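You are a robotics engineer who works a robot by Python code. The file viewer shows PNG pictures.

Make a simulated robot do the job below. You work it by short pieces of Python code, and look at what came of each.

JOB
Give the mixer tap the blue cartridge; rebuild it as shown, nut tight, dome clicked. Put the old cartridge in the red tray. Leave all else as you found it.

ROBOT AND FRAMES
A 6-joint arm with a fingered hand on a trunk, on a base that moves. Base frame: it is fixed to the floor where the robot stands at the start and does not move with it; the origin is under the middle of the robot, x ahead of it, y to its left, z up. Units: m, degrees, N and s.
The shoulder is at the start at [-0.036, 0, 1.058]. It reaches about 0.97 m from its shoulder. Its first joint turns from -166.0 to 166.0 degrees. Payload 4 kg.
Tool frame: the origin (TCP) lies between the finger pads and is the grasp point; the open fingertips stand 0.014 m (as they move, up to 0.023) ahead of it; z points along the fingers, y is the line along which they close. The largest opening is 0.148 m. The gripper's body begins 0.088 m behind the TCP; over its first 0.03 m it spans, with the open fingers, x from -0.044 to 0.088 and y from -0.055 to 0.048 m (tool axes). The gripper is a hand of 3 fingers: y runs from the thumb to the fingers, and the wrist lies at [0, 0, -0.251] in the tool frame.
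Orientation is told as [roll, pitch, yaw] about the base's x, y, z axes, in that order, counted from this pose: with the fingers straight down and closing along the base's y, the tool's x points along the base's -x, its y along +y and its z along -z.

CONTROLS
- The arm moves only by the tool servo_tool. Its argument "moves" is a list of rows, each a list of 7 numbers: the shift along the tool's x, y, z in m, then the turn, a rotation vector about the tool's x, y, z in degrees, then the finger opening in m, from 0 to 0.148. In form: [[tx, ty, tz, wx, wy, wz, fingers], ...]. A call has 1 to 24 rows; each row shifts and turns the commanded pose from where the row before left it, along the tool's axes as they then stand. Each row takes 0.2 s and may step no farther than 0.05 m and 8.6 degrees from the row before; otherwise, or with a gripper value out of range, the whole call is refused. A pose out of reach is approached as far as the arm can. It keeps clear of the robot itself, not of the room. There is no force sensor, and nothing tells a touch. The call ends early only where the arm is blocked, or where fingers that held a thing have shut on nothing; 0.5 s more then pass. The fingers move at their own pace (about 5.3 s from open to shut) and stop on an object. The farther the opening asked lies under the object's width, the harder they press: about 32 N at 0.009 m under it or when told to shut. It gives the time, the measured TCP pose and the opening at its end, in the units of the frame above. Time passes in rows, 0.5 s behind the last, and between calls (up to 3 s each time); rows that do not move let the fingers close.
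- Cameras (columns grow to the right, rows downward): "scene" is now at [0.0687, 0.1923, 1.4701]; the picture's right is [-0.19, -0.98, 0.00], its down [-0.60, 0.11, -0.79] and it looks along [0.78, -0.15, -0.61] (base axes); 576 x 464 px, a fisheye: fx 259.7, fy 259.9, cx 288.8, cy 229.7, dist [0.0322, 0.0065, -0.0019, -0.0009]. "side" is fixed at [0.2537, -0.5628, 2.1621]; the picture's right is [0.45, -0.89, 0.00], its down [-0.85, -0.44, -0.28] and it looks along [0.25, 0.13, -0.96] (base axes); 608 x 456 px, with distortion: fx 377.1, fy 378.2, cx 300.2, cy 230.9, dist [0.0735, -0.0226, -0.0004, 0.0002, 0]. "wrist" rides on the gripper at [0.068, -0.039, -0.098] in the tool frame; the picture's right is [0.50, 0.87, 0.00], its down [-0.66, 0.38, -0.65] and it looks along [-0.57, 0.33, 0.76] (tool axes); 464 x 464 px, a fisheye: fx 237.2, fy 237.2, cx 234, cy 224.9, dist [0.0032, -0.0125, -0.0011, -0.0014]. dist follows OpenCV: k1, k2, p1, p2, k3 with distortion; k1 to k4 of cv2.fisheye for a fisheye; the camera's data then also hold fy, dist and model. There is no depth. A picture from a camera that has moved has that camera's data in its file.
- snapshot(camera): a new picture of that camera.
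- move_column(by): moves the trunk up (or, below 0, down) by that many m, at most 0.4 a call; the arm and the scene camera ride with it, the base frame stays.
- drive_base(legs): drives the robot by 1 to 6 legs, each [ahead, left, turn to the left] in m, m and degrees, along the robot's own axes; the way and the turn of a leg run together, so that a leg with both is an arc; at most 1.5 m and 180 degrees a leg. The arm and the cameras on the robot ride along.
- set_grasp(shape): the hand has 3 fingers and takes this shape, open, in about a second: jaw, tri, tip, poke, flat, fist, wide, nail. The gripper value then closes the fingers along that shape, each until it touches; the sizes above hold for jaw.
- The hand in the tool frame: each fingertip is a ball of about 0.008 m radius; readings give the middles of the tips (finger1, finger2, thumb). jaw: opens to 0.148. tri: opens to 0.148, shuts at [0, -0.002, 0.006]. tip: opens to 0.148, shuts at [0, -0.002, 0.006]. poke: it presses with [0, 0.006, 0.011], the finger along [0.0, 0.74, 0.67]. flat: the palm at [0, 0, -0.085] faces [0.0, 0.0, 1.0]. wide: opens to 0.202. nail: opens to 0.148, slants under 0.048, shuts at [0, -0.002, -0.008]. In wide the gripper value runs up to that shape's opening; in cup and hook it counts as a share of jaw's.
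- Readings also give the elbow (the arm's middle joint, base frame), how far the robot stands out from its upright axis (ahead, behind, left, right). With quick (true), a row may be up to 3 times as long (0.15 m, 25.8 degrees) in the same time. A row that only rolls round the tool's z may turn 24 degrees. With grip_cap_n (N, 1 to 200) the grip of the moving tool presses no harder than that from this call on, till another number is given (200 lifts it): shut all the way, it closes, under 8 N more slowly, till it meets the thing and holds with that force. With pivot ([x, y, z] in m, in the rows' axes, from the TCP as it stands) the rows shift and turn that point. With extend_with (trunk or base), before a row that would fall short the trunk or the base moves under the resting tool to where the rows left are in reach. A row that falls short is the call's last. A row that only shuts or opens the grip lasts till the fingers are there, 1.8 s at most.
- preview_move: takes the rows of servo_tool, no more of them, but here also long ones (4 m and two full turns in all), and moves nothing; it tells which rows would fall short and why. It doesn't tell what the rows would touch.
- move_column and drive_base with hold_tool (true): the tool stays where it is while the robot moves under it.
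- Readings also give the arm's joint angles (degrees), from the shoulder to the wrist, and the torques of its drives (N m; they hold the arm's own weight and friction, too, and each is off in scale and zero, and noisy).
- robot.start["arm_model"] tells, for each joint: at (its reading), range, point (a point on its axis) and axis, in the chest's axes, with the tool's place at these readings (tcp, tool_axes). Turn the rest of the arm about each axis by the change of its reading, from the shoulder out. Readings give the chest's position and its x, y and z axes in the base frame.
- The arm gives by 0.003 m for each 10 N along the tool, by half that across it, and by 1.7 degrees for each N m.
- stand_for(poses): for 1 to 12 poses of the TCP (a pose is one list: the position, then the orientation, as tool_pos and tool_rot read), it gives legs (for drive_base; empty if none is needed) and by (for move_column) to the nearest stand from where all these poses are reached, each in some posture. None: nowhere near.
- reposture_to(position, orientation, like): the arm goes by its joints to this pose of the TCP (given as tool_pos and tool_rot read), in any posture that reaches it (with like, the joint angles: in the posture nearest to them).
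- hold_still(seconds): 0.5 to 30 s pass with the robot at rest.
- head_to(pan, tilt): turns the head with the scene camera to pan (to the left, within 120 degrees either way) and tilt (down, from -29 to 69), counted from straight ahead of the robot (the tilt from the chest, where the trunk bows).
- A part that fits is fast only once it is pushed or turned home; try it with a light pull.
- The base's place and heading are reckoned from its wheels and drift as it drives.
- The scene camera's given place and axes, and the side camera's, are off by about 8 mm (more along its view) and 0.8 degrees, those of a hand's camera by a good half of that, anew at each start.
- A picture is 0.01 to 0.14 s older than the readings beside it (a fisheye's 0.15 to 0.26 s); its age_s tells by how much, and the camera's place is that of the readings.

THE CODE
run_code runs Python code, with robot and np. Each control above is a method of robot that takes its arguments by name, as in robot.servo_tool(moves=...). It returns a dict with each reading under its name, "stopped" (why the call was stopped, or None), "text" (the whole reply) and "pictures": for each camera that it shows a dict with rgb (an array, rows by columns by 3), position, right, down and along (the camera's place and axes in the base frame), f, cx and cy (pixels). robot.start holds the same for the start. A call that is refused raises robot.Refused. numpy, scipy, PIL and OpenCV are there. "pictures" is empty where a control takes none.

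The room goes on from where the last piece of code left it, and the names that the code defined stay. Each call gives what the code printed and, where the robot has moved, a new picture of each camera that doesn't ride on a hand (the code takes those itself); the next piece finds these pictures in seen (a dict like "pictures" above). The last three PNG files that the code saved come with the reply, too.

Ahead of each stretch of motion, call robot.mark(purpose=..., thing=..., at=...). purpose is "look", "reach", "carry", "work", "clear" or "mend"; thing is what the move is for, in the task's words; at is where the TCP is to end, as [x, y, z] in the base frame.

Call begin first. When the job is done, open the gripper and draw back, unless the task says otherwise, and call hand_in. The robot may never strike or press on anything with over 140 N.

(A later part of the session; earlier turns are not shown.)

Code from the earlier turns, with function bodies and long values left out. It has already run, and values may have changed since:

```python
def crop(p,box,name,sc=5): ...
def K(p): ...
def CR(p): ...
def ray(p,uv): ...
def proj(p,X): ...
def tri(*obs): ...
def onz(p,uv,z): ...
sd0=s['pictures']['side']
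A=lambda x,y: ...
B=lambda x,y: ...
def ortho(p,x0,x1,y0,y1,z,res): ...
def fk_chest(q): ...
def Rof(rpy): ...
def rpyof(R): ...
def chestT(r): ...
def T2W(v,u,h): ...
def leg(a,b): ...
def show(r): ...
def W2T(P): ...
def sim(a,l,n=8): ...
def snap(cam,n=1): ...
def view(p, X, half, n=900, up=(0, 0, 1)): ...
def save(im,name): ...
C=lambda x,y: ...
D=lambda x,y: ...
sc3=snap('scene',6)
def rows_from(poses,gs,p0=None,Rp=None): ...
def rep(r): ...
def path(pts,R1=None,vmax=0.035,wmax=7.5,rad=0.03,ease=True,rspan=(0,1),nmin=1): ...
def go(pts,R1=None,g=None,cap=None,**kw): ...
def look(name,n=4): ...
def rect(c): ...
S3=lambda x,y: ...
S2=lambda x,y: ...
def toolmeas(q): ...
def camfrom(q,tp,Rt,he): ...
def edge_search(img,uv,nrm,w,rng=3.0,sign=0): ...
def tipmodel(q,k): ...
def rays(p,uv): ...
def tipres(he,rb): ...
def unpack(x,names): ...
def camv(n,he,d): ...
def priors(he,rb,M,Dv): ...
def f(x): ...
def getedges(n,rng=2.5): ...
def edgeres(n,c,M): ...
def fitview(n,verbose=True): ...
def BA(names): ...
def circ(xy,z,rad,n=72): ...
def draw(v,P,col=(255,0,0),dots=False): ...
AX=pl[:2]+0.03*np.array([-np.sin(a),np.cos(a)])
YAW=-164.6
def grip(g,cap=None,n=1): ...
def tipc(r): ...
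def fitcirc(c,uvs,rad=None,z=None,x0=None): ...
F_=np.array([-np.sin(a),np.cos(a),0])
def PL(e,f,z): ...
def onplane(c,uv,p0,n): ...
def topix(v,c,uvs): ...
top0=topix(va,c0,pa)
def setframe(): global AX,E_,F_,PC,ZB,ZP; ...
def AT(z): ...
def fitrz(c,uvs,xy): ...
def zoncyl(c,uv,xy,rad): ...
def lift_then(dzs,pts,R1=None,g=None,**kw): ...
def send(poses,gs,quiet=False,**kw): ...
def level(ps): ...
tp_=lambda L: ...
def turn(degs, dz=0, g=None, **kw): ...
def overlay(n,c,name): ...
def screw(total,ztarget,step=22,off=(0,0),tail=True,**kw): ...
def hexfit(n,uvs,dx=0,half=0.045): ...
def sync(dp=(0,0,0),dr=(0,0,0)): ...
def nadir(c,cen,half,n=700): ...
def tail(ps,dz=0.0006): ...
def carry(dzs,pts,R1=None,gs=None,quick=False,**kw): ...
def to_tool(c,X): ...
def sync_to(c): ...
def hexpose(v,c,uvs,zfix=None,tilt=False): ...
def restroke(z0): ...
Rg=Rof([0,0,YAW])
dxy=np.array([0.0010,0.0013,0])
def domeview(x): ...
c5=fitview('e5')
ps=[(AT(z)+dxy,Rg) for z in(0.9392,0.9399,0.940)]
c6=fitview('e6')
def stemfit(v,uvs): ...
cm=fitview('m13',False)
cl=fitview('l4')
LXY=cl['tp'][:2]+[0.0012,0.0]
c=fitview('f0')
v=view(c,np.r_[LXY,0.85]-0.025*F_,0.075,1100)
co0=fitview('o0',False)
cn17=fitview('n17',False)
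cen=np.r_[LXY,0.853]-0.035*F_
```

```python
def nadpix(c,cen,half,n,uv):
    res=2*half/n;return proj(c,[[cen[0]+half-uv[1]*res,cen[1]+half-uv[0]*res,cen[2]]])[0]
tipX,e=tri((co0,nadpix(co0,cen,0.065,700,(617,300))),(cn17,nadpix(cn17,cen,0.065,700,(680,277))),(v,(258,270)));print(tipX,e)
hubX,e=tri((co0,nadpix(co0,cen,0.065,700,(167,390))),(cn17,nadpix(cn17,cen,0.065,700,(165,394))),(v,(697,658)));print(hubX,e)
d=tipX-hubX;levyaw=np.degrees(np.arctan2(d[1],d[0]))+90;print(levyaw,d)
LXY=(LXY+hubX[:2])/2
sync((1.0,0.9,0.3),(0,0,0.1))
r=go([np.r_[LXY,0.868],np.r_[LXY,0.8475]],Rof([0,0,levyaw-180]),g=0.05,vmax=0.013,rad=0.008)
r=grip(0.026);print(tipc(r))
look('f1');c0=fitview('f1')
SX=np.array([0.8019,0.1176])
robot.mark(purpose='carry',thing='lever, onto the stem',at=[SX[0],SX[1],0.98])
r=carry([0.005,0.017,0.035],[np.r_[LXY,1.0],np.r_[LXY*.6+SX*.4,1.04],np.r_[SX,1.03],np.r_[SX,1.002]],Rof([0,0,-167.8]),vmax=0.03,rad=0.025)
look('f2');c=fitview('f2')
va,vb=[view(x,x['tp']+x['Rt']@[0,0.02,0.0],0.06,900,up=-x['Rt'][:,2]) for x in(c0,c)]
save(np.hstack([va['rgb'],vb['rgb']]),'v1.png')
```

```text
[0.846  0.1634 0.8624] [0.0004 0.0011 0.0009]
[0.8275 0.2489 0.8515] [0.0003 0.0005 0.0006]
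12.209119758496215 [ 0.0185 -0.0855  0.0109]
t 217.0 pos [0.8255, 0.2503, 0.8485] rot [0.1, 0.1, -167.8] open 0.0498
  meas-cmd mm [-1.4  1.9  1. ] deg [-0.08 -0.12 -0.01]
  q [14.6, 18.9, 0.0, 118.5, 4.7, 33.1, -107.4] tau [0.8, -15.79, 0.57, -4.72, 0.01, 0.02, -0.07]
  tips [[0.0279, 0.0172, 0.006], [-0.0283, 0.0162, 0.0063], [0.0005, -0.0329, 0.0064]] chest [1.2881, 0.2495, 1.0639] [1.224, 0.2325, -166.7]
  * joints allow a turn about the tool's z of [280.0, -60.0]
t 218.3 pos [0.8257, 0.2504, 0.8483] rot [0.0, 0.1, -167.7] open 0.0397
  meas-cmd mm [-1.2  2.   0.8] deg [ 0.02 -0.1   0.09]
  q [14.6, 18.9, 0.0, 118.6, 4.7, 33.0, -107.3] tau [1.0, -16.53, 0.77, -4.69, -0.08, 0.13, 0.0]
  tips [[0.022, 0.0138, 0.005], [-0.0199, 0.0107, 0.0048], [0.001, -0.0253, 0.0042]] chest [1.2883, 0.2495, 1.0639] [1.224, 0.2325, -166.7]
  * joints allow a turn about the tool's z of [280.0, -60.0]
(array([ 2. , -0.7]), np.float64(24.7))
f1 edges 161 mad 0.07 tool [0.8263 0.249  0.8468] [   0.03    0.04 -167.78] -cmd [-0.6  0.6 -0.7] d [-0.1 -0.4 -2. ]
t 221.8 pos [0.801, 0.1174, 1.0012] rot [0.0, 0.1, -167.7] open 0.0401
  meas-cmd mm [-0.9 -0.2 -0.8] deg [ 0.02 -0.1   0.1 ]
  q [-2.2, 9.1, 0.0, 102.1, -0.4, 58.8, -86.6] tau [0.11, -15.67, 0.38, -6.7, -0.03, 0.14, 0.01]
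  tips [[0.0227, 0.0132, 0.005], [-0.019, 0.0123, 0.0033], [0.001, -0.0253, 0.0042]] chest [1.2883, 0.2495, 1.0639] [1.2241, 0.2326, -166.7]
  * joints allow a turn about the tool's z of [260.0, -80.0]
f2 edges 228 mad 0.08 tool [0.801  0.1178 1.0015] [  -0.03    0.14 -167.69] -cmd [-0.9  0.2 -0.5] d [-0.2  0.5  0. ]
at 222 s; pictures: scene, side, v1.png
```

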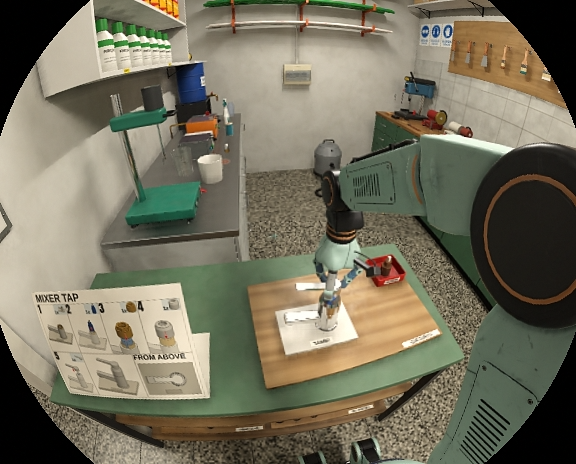

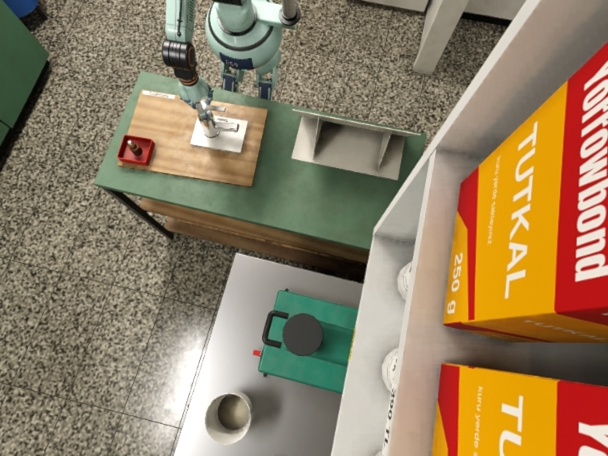

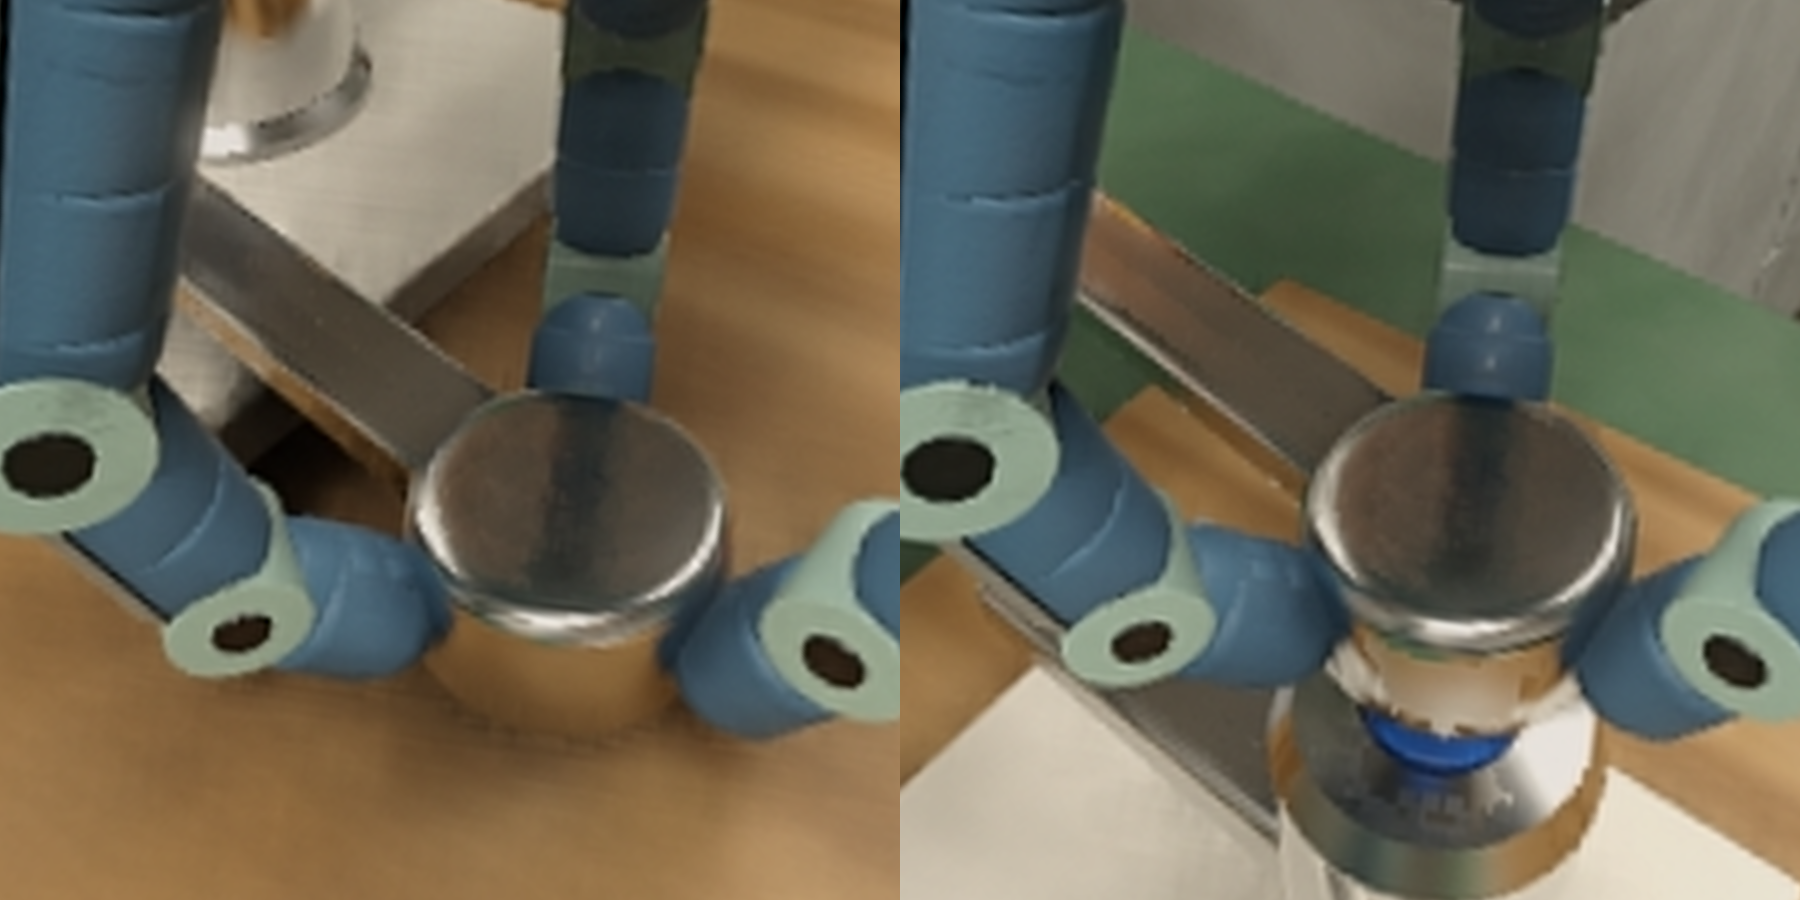

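```python
cl0=fitview('l0',False);v0=view(cl0,cl0['tp']+cl0['Rt']@[0,0.02,0.0],0.06,900,up=-cl0['Rt'][:,2])
def levdraw(v,xy,zb,yaw):
    v=dict(v);v['rgb']=v['rgb'].copy()
    for z,rad in[(zb+0.0205,0.0202),(zb,0.0202)]: draw(v,circ(xy,z,rad,36),(255,0,255),True)
    a=np.radians(yaw);e=np.array([np.cos(a),np.sin(a),0]);f=np.array([np.sin(a),-np.cos(a),0])
    for sg in(-1,1): draw(v,[np.r_[xy,zb+0.0342-(0.0875-t)*0.21]+f*t+sg*0.0085*e for t in np.linspace(0.022,0.0875,14)],(0,255,255),True)
    return v['rgb']
pa=[(407,510),(729,520),(570,389),(570,645),(455,423),(685,432),(450,600),(682,609)]
pb=[(407,515),(735,525),(571,393),(571,651),(455,428),(688,435),(452,606),(686,614)]
xa=fitcirc(va,pa,z=ZB+0.0208,x0=[.826,.249,.02]);zb2=c['tp'][2]-(c0['tp'][2]-ZB)
xb=fitcirc(vb,pb,z=zb2+0.0208,x0=[.8,.117,.02]);print(xa,LXY,xb,zb2)
print(fitcirc(va,pa,rad=0.0205,x0=[.826,.249,.85]),fitcirc(vb,pb,rad=0.0205,x0=[.8,.117,1.0]),fitcirc(cl0,top0,rad=0.0205,x0=[.8,.117,.98]),AX)
save(np.hstack([levdraw(v0,AX,0.9622,15.4),levdraw(vb,xb[0][:2],zb2,12.3)]),'v1.png')
save(levdraw(va,xa[0][:2],ZB,12.2),'v2.png')
```

```text
(array([0.8259, 0.2473, 0.0202]), np.float64(0.49)) [0.82690884 0.24843534] (array([0.8009, 0.1169, 0.0203]), np.float64(0.56)) 0.9828364414720723
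(array([0.825 , 0.2466, 0.8477]), np.float64(0.5)) (array([0.8003, 0.1164, 1.0027]), np.float64(0.57)) (array([0.8019, 0.1163, 0.983 ]), np.float64(0.67)) [0.80218935 0.11724326]
at 222 s; pictures: v1.png, v2.png
```

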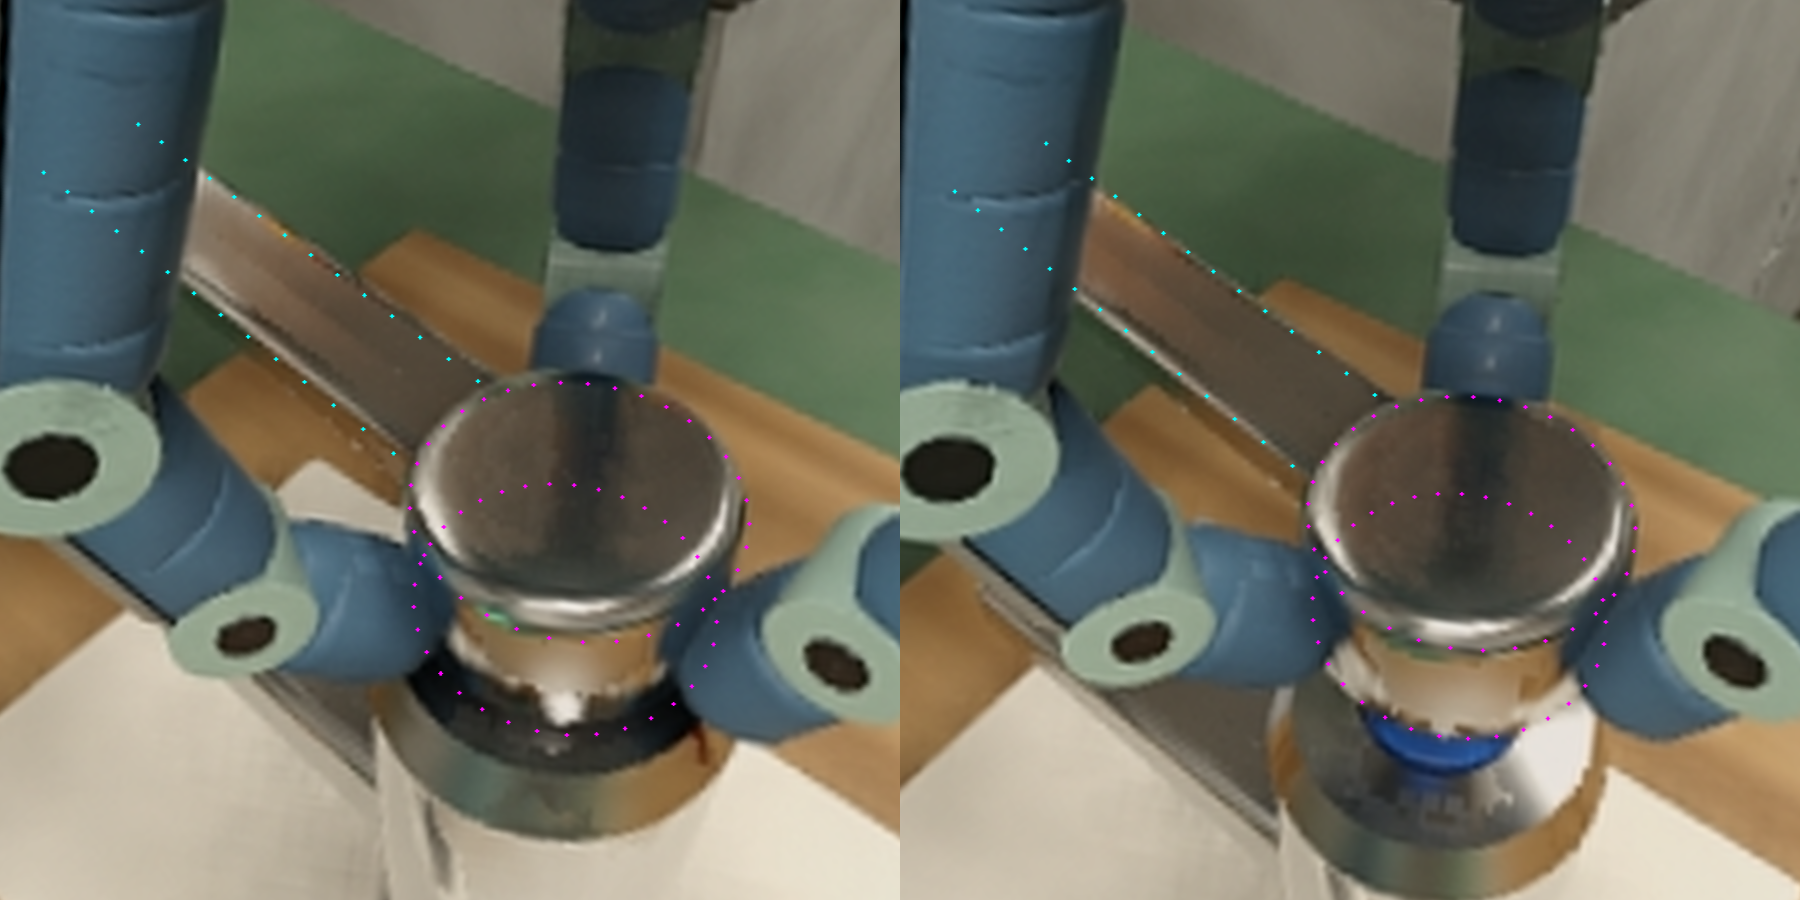

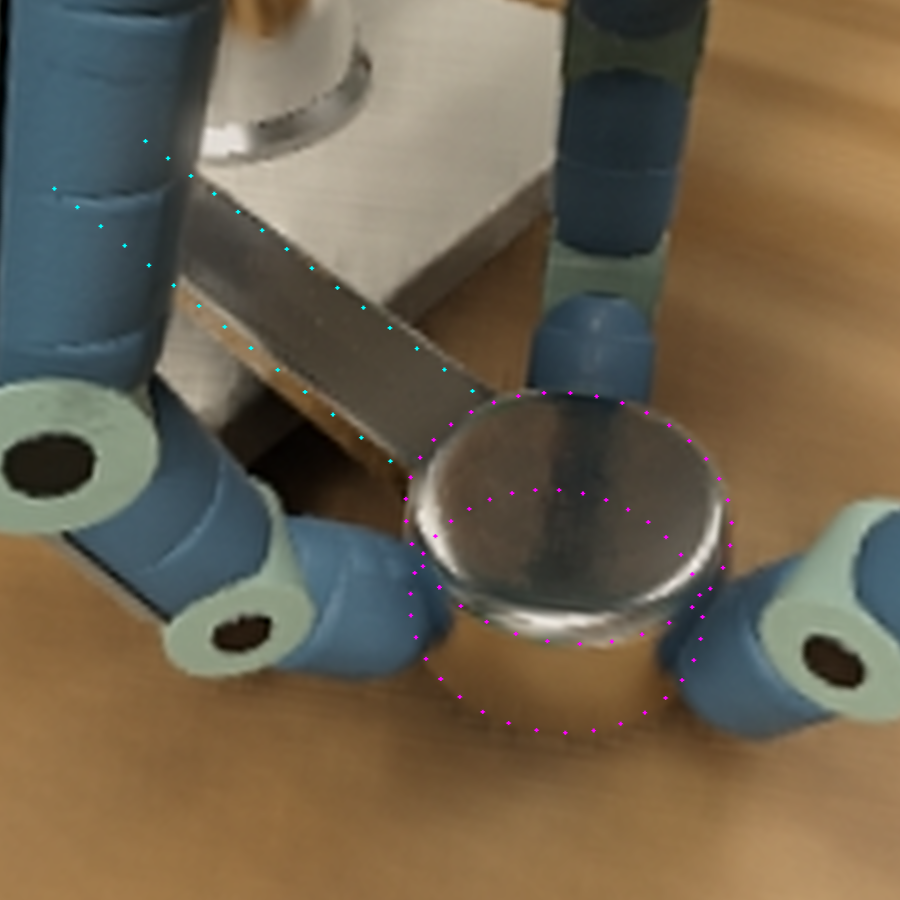

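```python
sync_to(c);Rg=Rof([0,0,-168.2]);XY=c['tp'][:2]+[0.0004,-0.0002]
ps=[(np.r_[XY,z],Rg) for z in(0.999,0.9965,0.9945,0.9925,0.991,0.9905)]
r=send(ps,[0.026]*len(ps));print(tipc(r))
look('f3');c3=fitview('f3')
vc=view(c3,c3['tp']+c3['Rt']@[0,0.02,0.0],0.06,900,up=-c3['Rt'][:,2])
save(np.hstack([vb['rgb'],vc['rgb']]),'v1.png')
```

```text
t 223.2 pos [0.8002, 0.1165, 0.9923] rot [0.0, 0.1, -168.3] open 0.0401
  meas-cmd mm [-1.2 -1.1  1.8] deg [ 0.02 -0.1  -0.1 ]
  q [-2.3, 9.8, 0.0, 103.0, -0.5, 57.2, -86.0] tau [-0.28, -15.71, 0.34, -6.49, -0.05, 0.36, 0.02]
  tips [[0.0227, 0.0132, 0.005], [-0.0206, 0.0121, 0.0046], [0.001, -0.0253, 0.0042]] chest [1.2883, 0.2495, 1.0639] [1.224, 0.2325, -166.7]
  * joints allow a turn about the tool's z of [250.0, -80.0]
(array([ 1.4, -0.1]), np.float64(25.2))
f3 edges 228 mad 0.08 tool [0.8007 0.117  0.9912] [  -0.      0.05 -168.21] -cmd [-0.8 -0.6  0.7] d [-0.  -0.5 -0.9]
at 223 s; pictures: scene, side, v1.png
```

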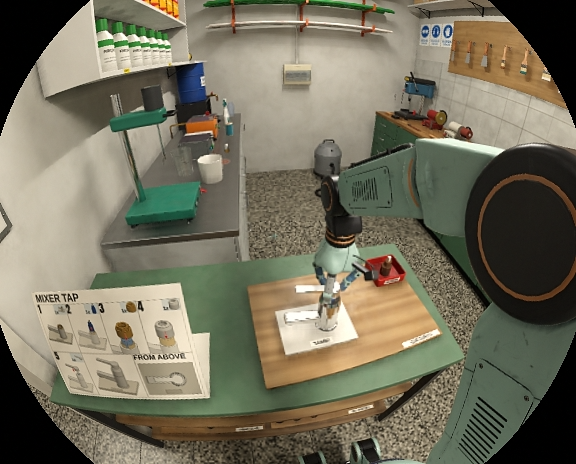

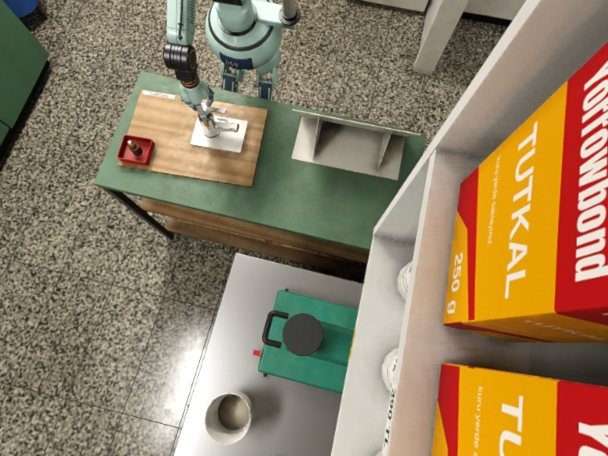

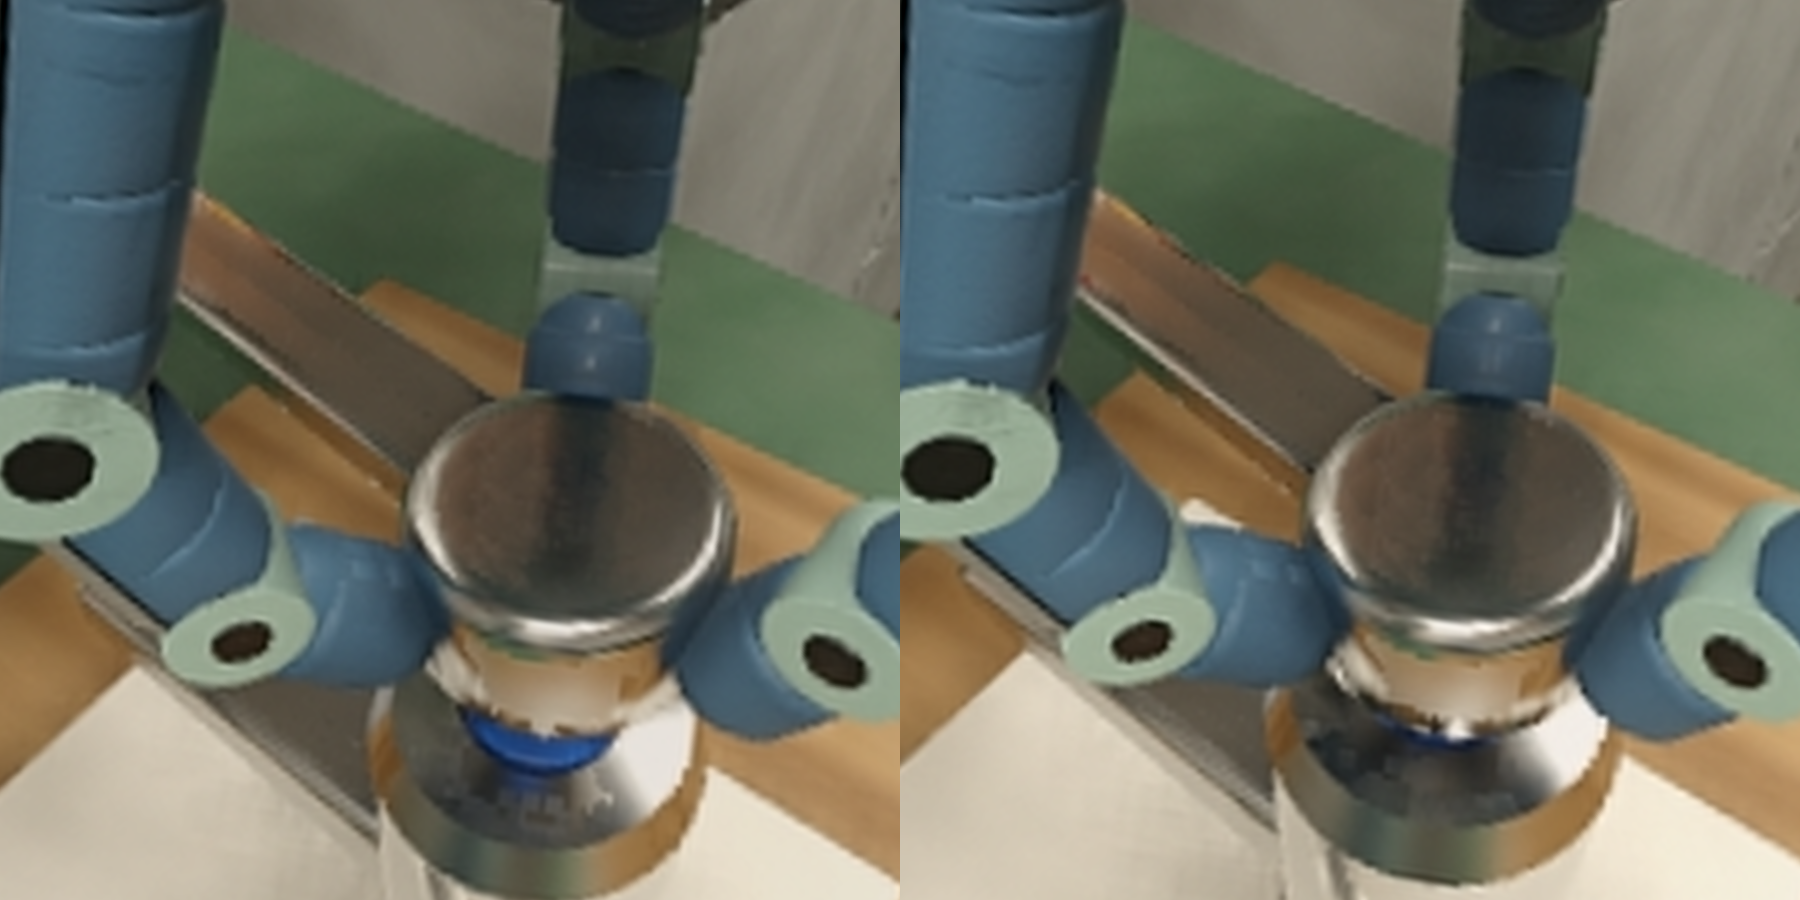

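```python
robot.mark(purpose='work',thing='lever: press it onto the stem',at=[XY[0],XY[1],0.98])
ps=[(np.r_[XY,z],Rg) for z in(0.988,0.985,0.982,0.979,0.976,0.974,0.9735)]
r=send(ps,[0.026]*len(ps));print(tipc(r))
look('f4');c4=fitview('f4')
def levview(x,yaw):
    return levdraw(view(x,np.r_[AX,0.97]-0.015*F_,0.055,850),AX,0.9632,yaw)
save(np.hstack([levview(cl0,15.4),levview(c4,12.3)]),'v1.png')
```

```text
t 224.7 pos [0.8012, 0.1173, 0.9785] rot [0.0, 0.1, -168.3] open 0.0401
  meas-cmd mm [-0.2 -0.3  5. ] deg [ 0.02 -0.1  -0.1 ]
  q [-2.2, 10.8, 0.0, 103.9, -0.4, 55.3, -86.2] tau [0.62, -10.75, 0.57, -4.13, -0.13, 0.17, -0.02]
  tips [[0.0231, 0.0131, 0.0037], [-0.0203, 0.0117, 0.0044], [0.001, -0.0253, 0.0042]] chest [1.2888, 0.2497, 1.064] [1.2241, 0.2325, -166.7]
  * joints allow a turn about the tool's z of [250.0, -80.0]
(array([ 1.8, -0.2]), np.float64(25.1))
f4 edges 234 mad 0.07 tool [0.8009 0.1175 0.9776] [   0.04    0.05 -168.18] -cmd [-0.5 -0.1  4.1] d [-0.5 -0.2 -1. ]
at 225 s; pictures: scene, side, v1.png
```

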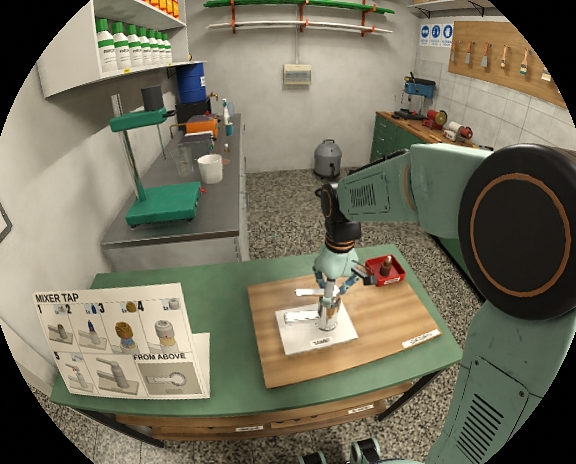

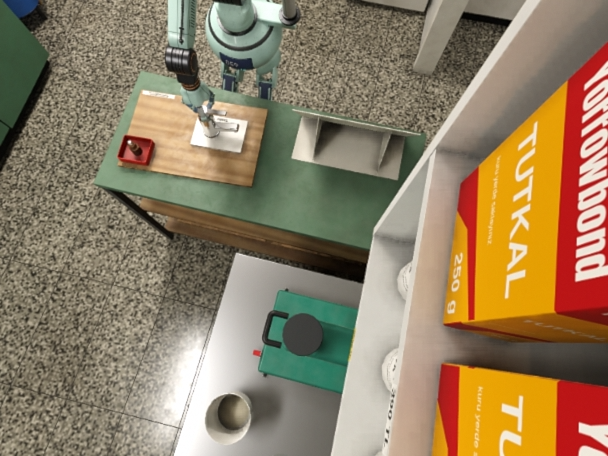

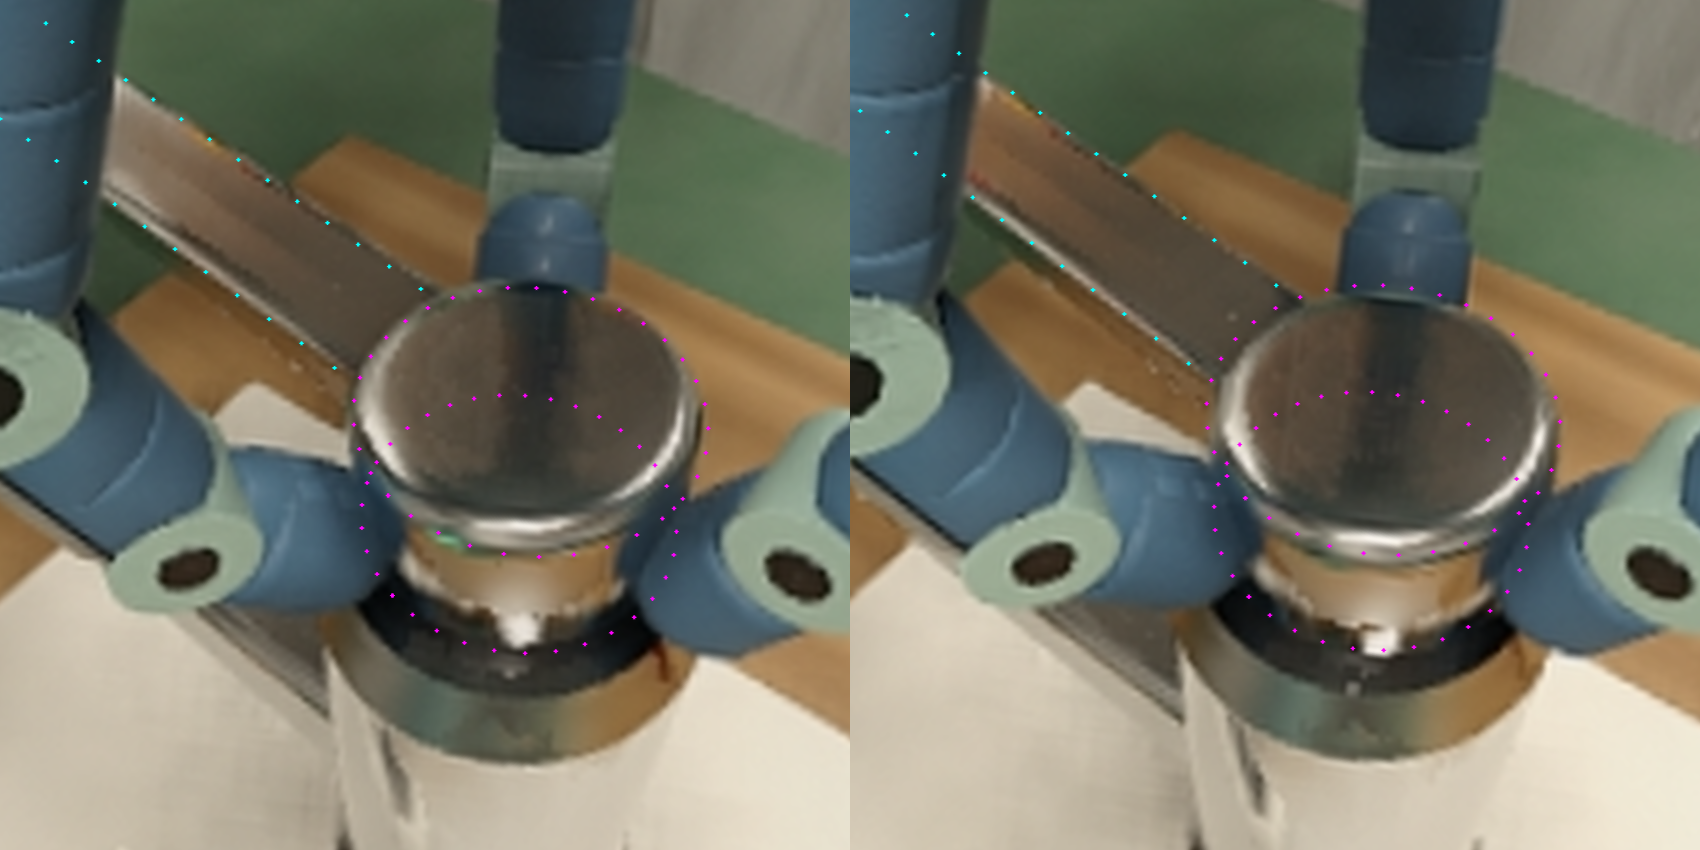

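```python
ps=[(np.r_[XY,z],Rg) for z in(0.977,0.9792,0.9799,0.980)]
r=send(ps,[0.026]*len(ps));print(tipc(r))
look('f5');c5=fitview('f5');ca3=fitview('a3',False)
save(np.hstack([levview(ca3,15.4),levview(c5,12.3)]),'v1.png')
```

```text
t 225.6 pos [0.8, 0.1162, 0.9802] rot [0.0, 0.1, -168.3] open 0.0396
  meas-cmd mm [-1.4 -1.4  0.2] deg [ 0.02 -0.1  -0.1 ]
  q [-2.2, 10.5, 0.0, 103.9, -0.4, 55.6, -86.1] tau [-0.31, -15.65, 0.63, -6.13, -0.02, 0.68, -0.01]
  tips [[0.0224, 0.0133, 0.0041], [-0.0203, 0.0117, 0.0044], [0.001, -0.0253, 0.0042]] chest [1.2881, 0.2495, 1.0639] [1.224, 0.2325, -166.7]
  * joints allow a turn about the tool's z of [250.0, -80.0]
(array([ 1.5, -0.4]), np.float64(24.9))
f5 edges 234 mad 0.07 tool [0.8012 0.1172 0.9787] [  -0.05    0.12 -168.21] -cmd [-0.2 -0.4 -1.3] d [-0.1  0.5 -1.7]
at 226 s; pictures: scene, side, v1.png
```

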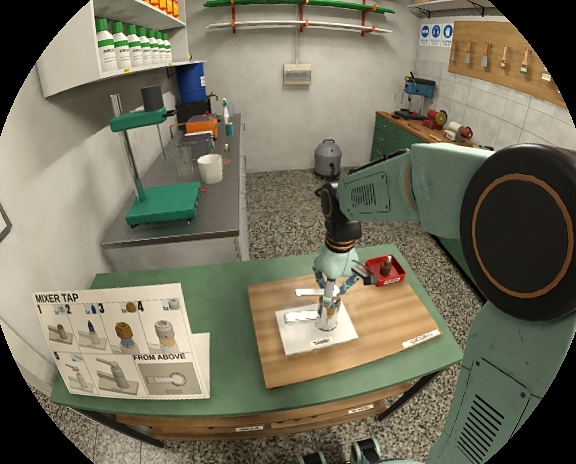

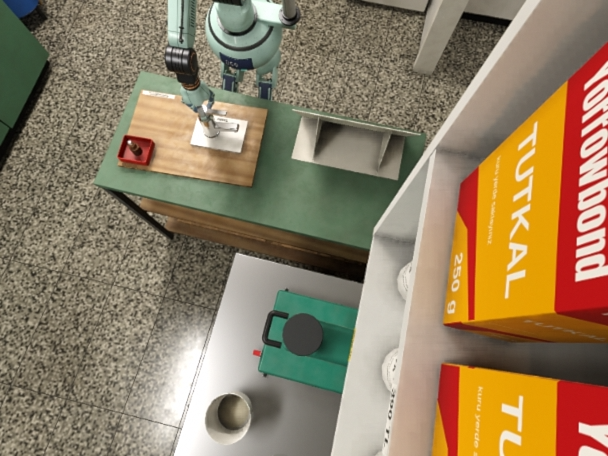

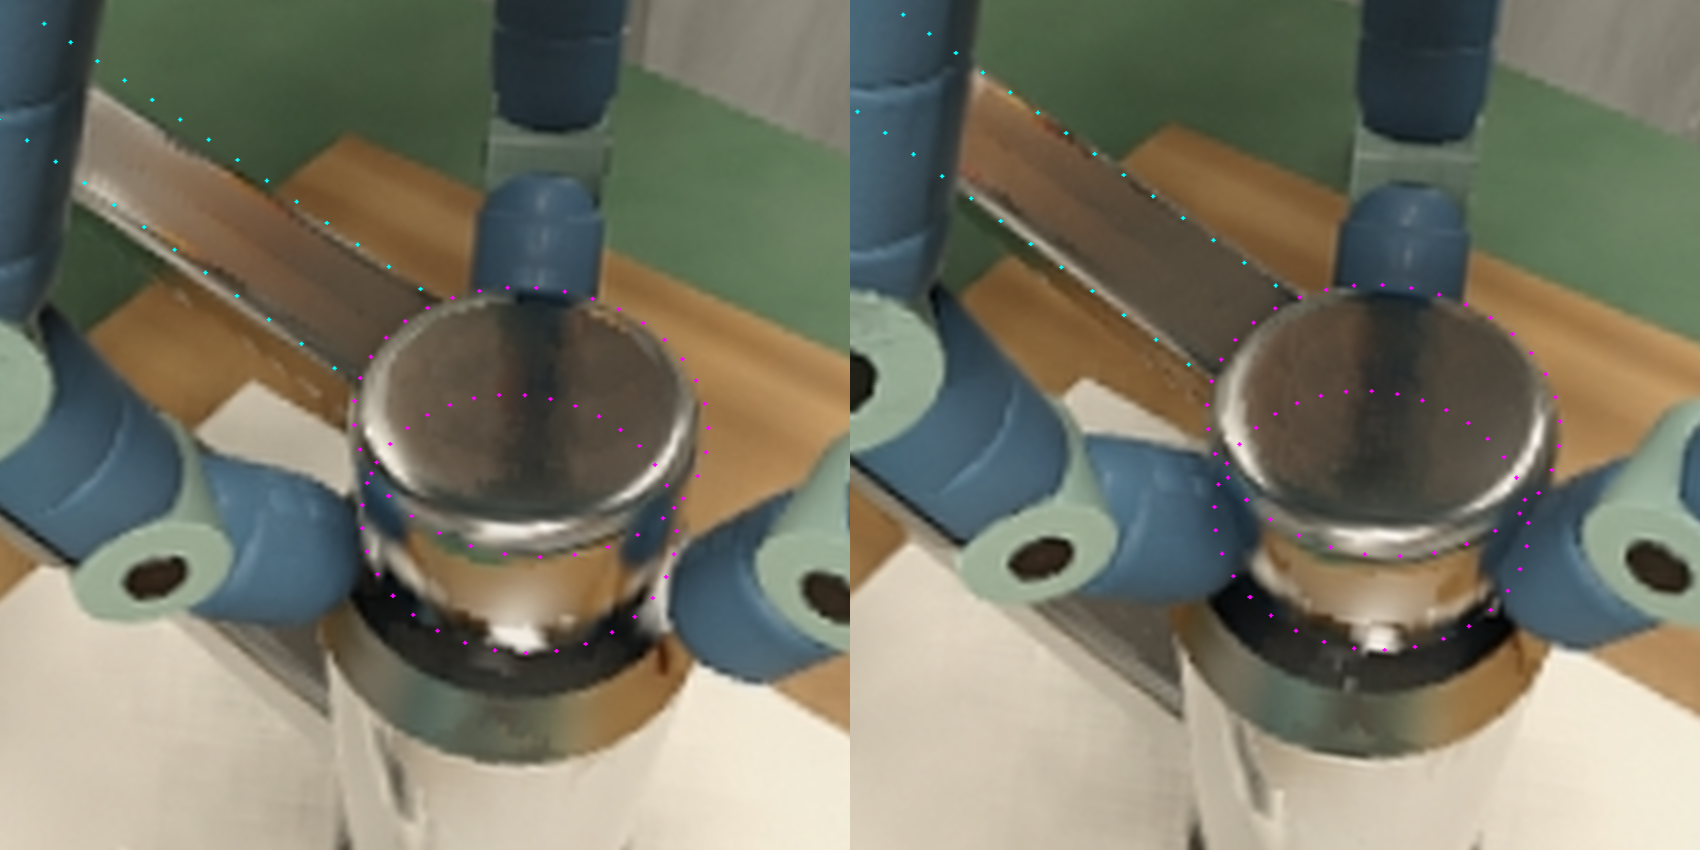

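```python
ps=[(np.r_[XY,z],Rg) for z in(0.977,0.974,0.9715,0.970)]
r=send(ps,[0.026]*len(ps));print(tipc(r))
look('f6');c6=fitview('f6')
robot.mark(purpose='clear',thing='lever',at=[0.86,0.36,1.12])
r=send([(np.r_[XY+[0.0006,0.0003],0.9785],Rg)]*2,[0.058]*2)
look('f7');c7=fitview('f7')
save(np.hstack([levview(c4,12.3),levview(c6,12.3)]),'v1.png')
save(np.hstack([levview(ca3,15.4),levview(c7,15.4)]),'v2.png')
```

```text
t 226.6 pos [0.802, 0.1184, 0.9776] rot [0.0, 0.0, -168.3] open 0.04
  meas-cmd mm [0.6 0.8 7.6] deg [ 0.   0.  -0.1]
  q [-2.3, 10.8, 0.0, 104.0, -0.5, 55.1, -86.0] tau [0.3, -6.13, 0.96, -0.87, 0.14, -0.01, -0.01]
  tips [[0.0224, 0.0133, 0.0041], [-0.0203, 0.0117, 0.0044], [0.001, -0.0253, 0.0042]] chest [1.2873, 0.2481, 1.0632] [1.2241, 0.2326, -166.7]
  * joints allow a turn about the tool's z of [250.0, -80.0]
(array([ 1.5, -0.4]), np.float64(24.9))
f6 edges 232 mad 0.08 tool [0.8013 0.117  0.9771] [  -0.02   -0.02 -168.17] -cmd [-0.2 -0.5  7.1] d [-0.6 -0.7 -0.6]
t 227.5 pos [0.8015, 0.1176, 0.9797] rot [0.0, 0.1, -168.3] open 0.0578
  meas-cmd mm [-0.5 -0.3  1.2] deg [ 0.02 -0.1  -0.1 ]
  q [-2.2, 10.6, 0.0, 103.9, -0.4, 55.5, -86.1] tau [0.2, -15.4, 0.33, -5.95, -0.11, 0.08, -0.05]
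  tips [[0.0304, 0.018, 0.0051], [-0.0316, 0.0178, 0.0059], [-0.0007, -0.0353, 0.0059]] chest [1.2862, 0.2494, 1.0635] [1.2241, 0.2325, -166.7]
  * joints allow a turn about the tool's z of [250.0, -80.0]
f7 edges 235 mad 0.07 tool [0.8014 0.1171 0.9785] [  -0.      0.13 -168.19] -cmd [-0.6 -0.8  0. ] d [-0.1 -0.6 -1.1]
at 227 s; pictures: scene, side, v1.png, v2.png
```

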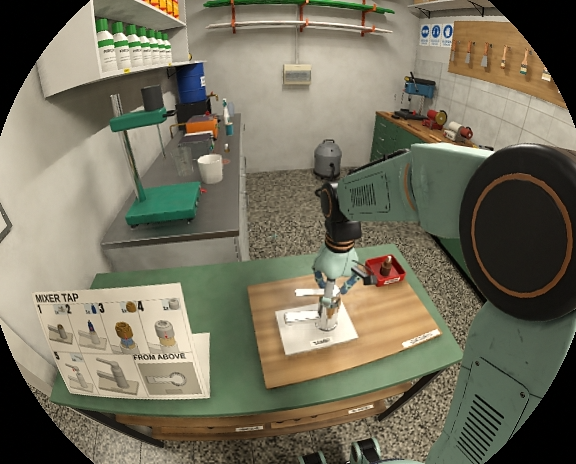

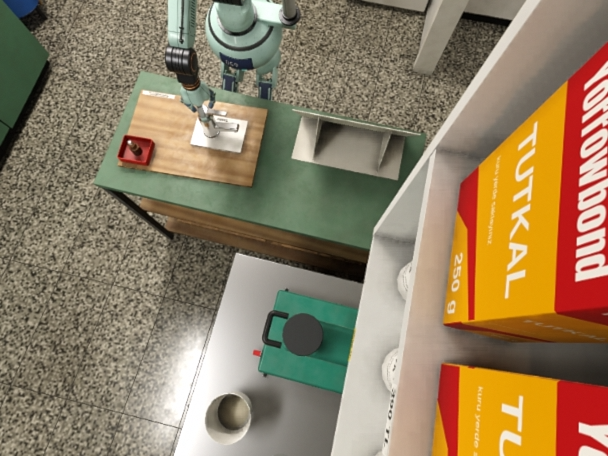

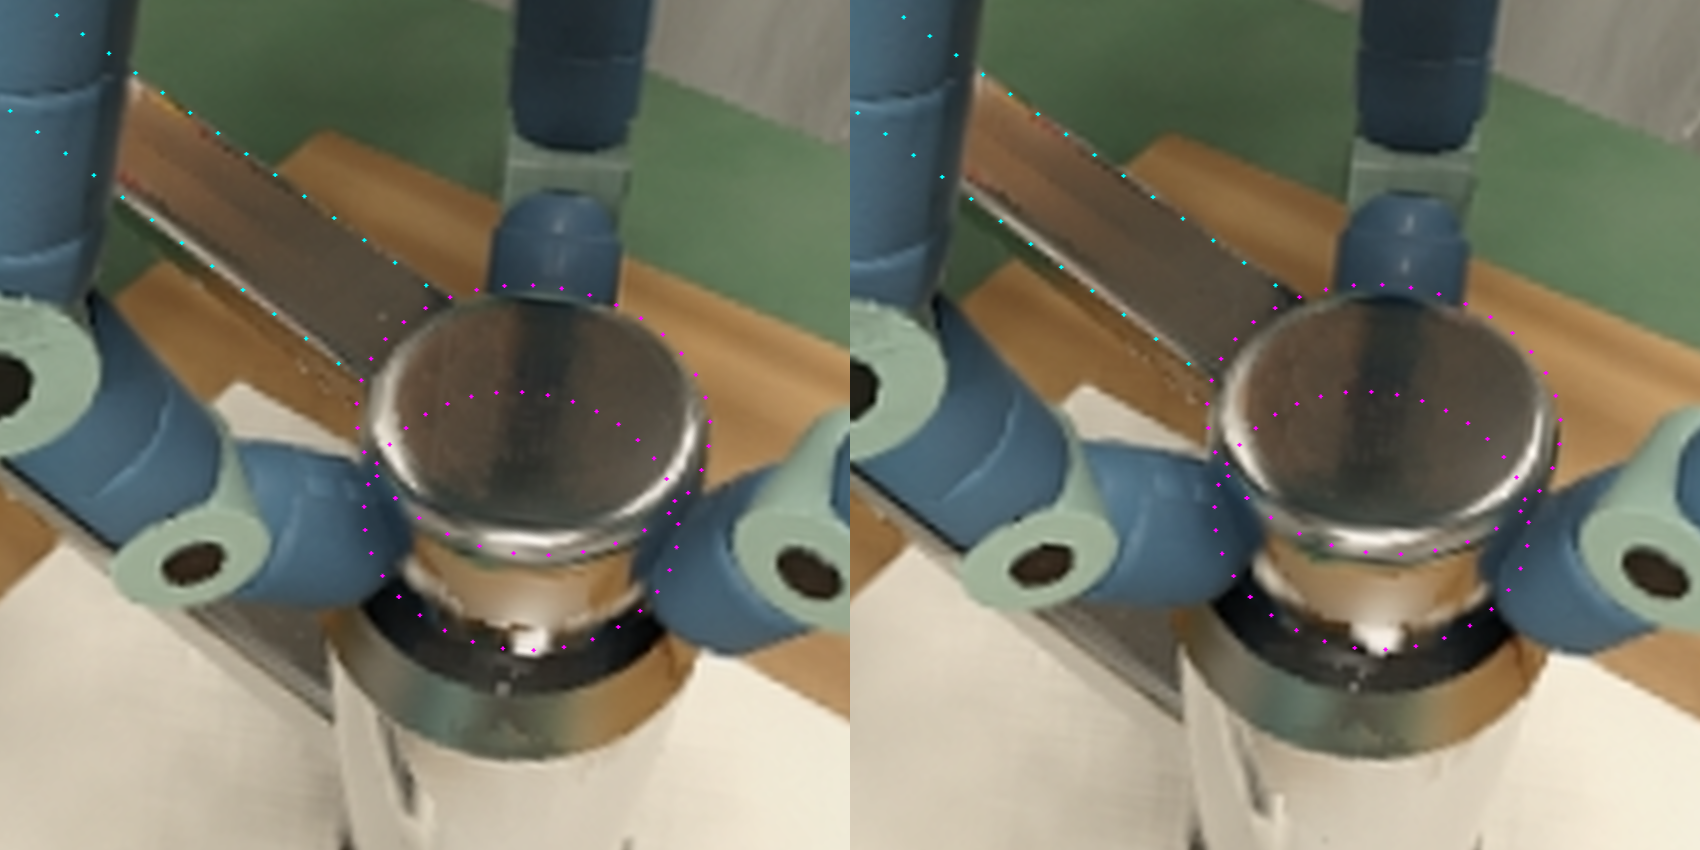

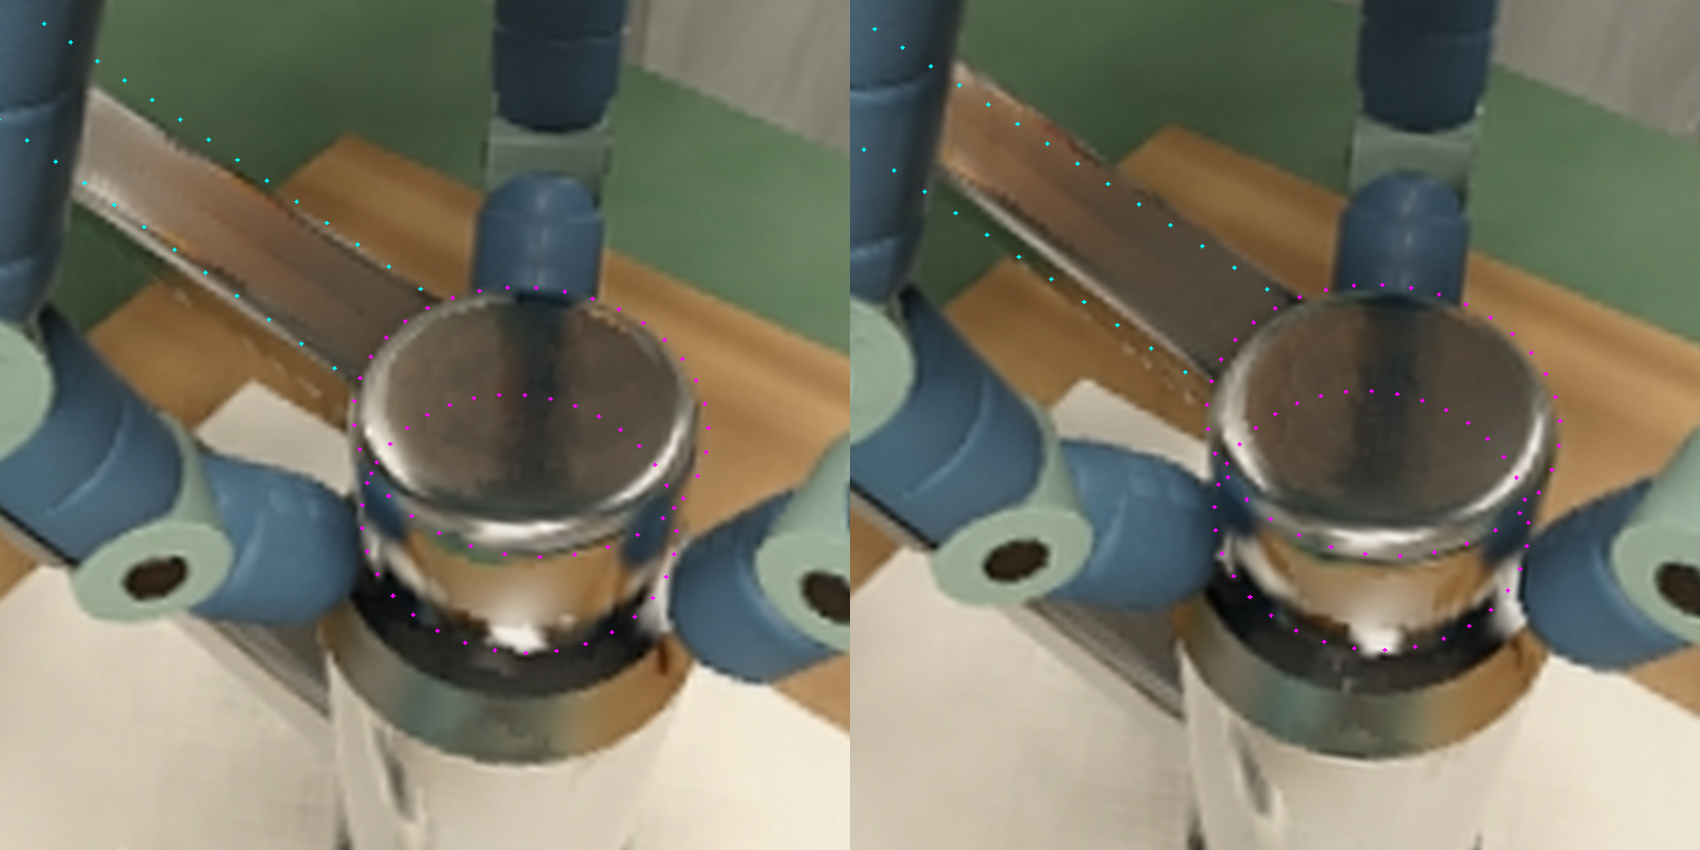

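```python
r=lift_then([0.008,0.024],[np.r_[XY,1.07],[0.85,0.33,1.12]],g=0.12,vmax=0.035,rad=0.04)
look('z');cz=fitview('z');sc=snap('scene',6);sd=snap('side',6)
save(np.hstack([view(p,[0.75,0.19,0.87],0.27,800)['rgb'] for p in(sc3,sc)]),'v1.png')
save(np.hstack([view(p,[0.8,0.1,0.92],0.12,800)['rgb'] for p in(sc,cz)]),'v2.png')
save(np.hstack([sd0['rgb'],sd['rgb']]),'v3.png')
```

```text
t 230.4 pos [0.8495, 0.3286, 1.1203] rot [0.1, 0.1, -168.3] open 0.119
  meas-cmd mm [-0.5 -1.4  0.3] deg [-0.08 -0.12 -0.1 ]
  q [29.4, -3.4, 0.0, 99.9, 5.2, 74.9, -118.9] tau [0.61, -11.59, 0.73, -7.09, -0.14, 0.06, 0.03]
  tips [[0.0592, 0.0338, 0.006], [-0.0585, 0.0336, 0.0064], [-0.0001, -0.068, 0.0055]] chest [1.2861, 0.2495, 1.0635] [1.224, 0.2325, -166.7]
  * joints allow a turn about the tool's z of [290.0, -50.0]
z edges 208 mad 0.08 tool [0.8512 0.3273 1.1195] [   0.28   -0.03 -168.25] -cmd [ 1.2 -2.7 -0.5] d [ 1.  -1.3 -1.2]
at 230 s; pictures: scene, side, v1.png, v2.png, v3.png
```

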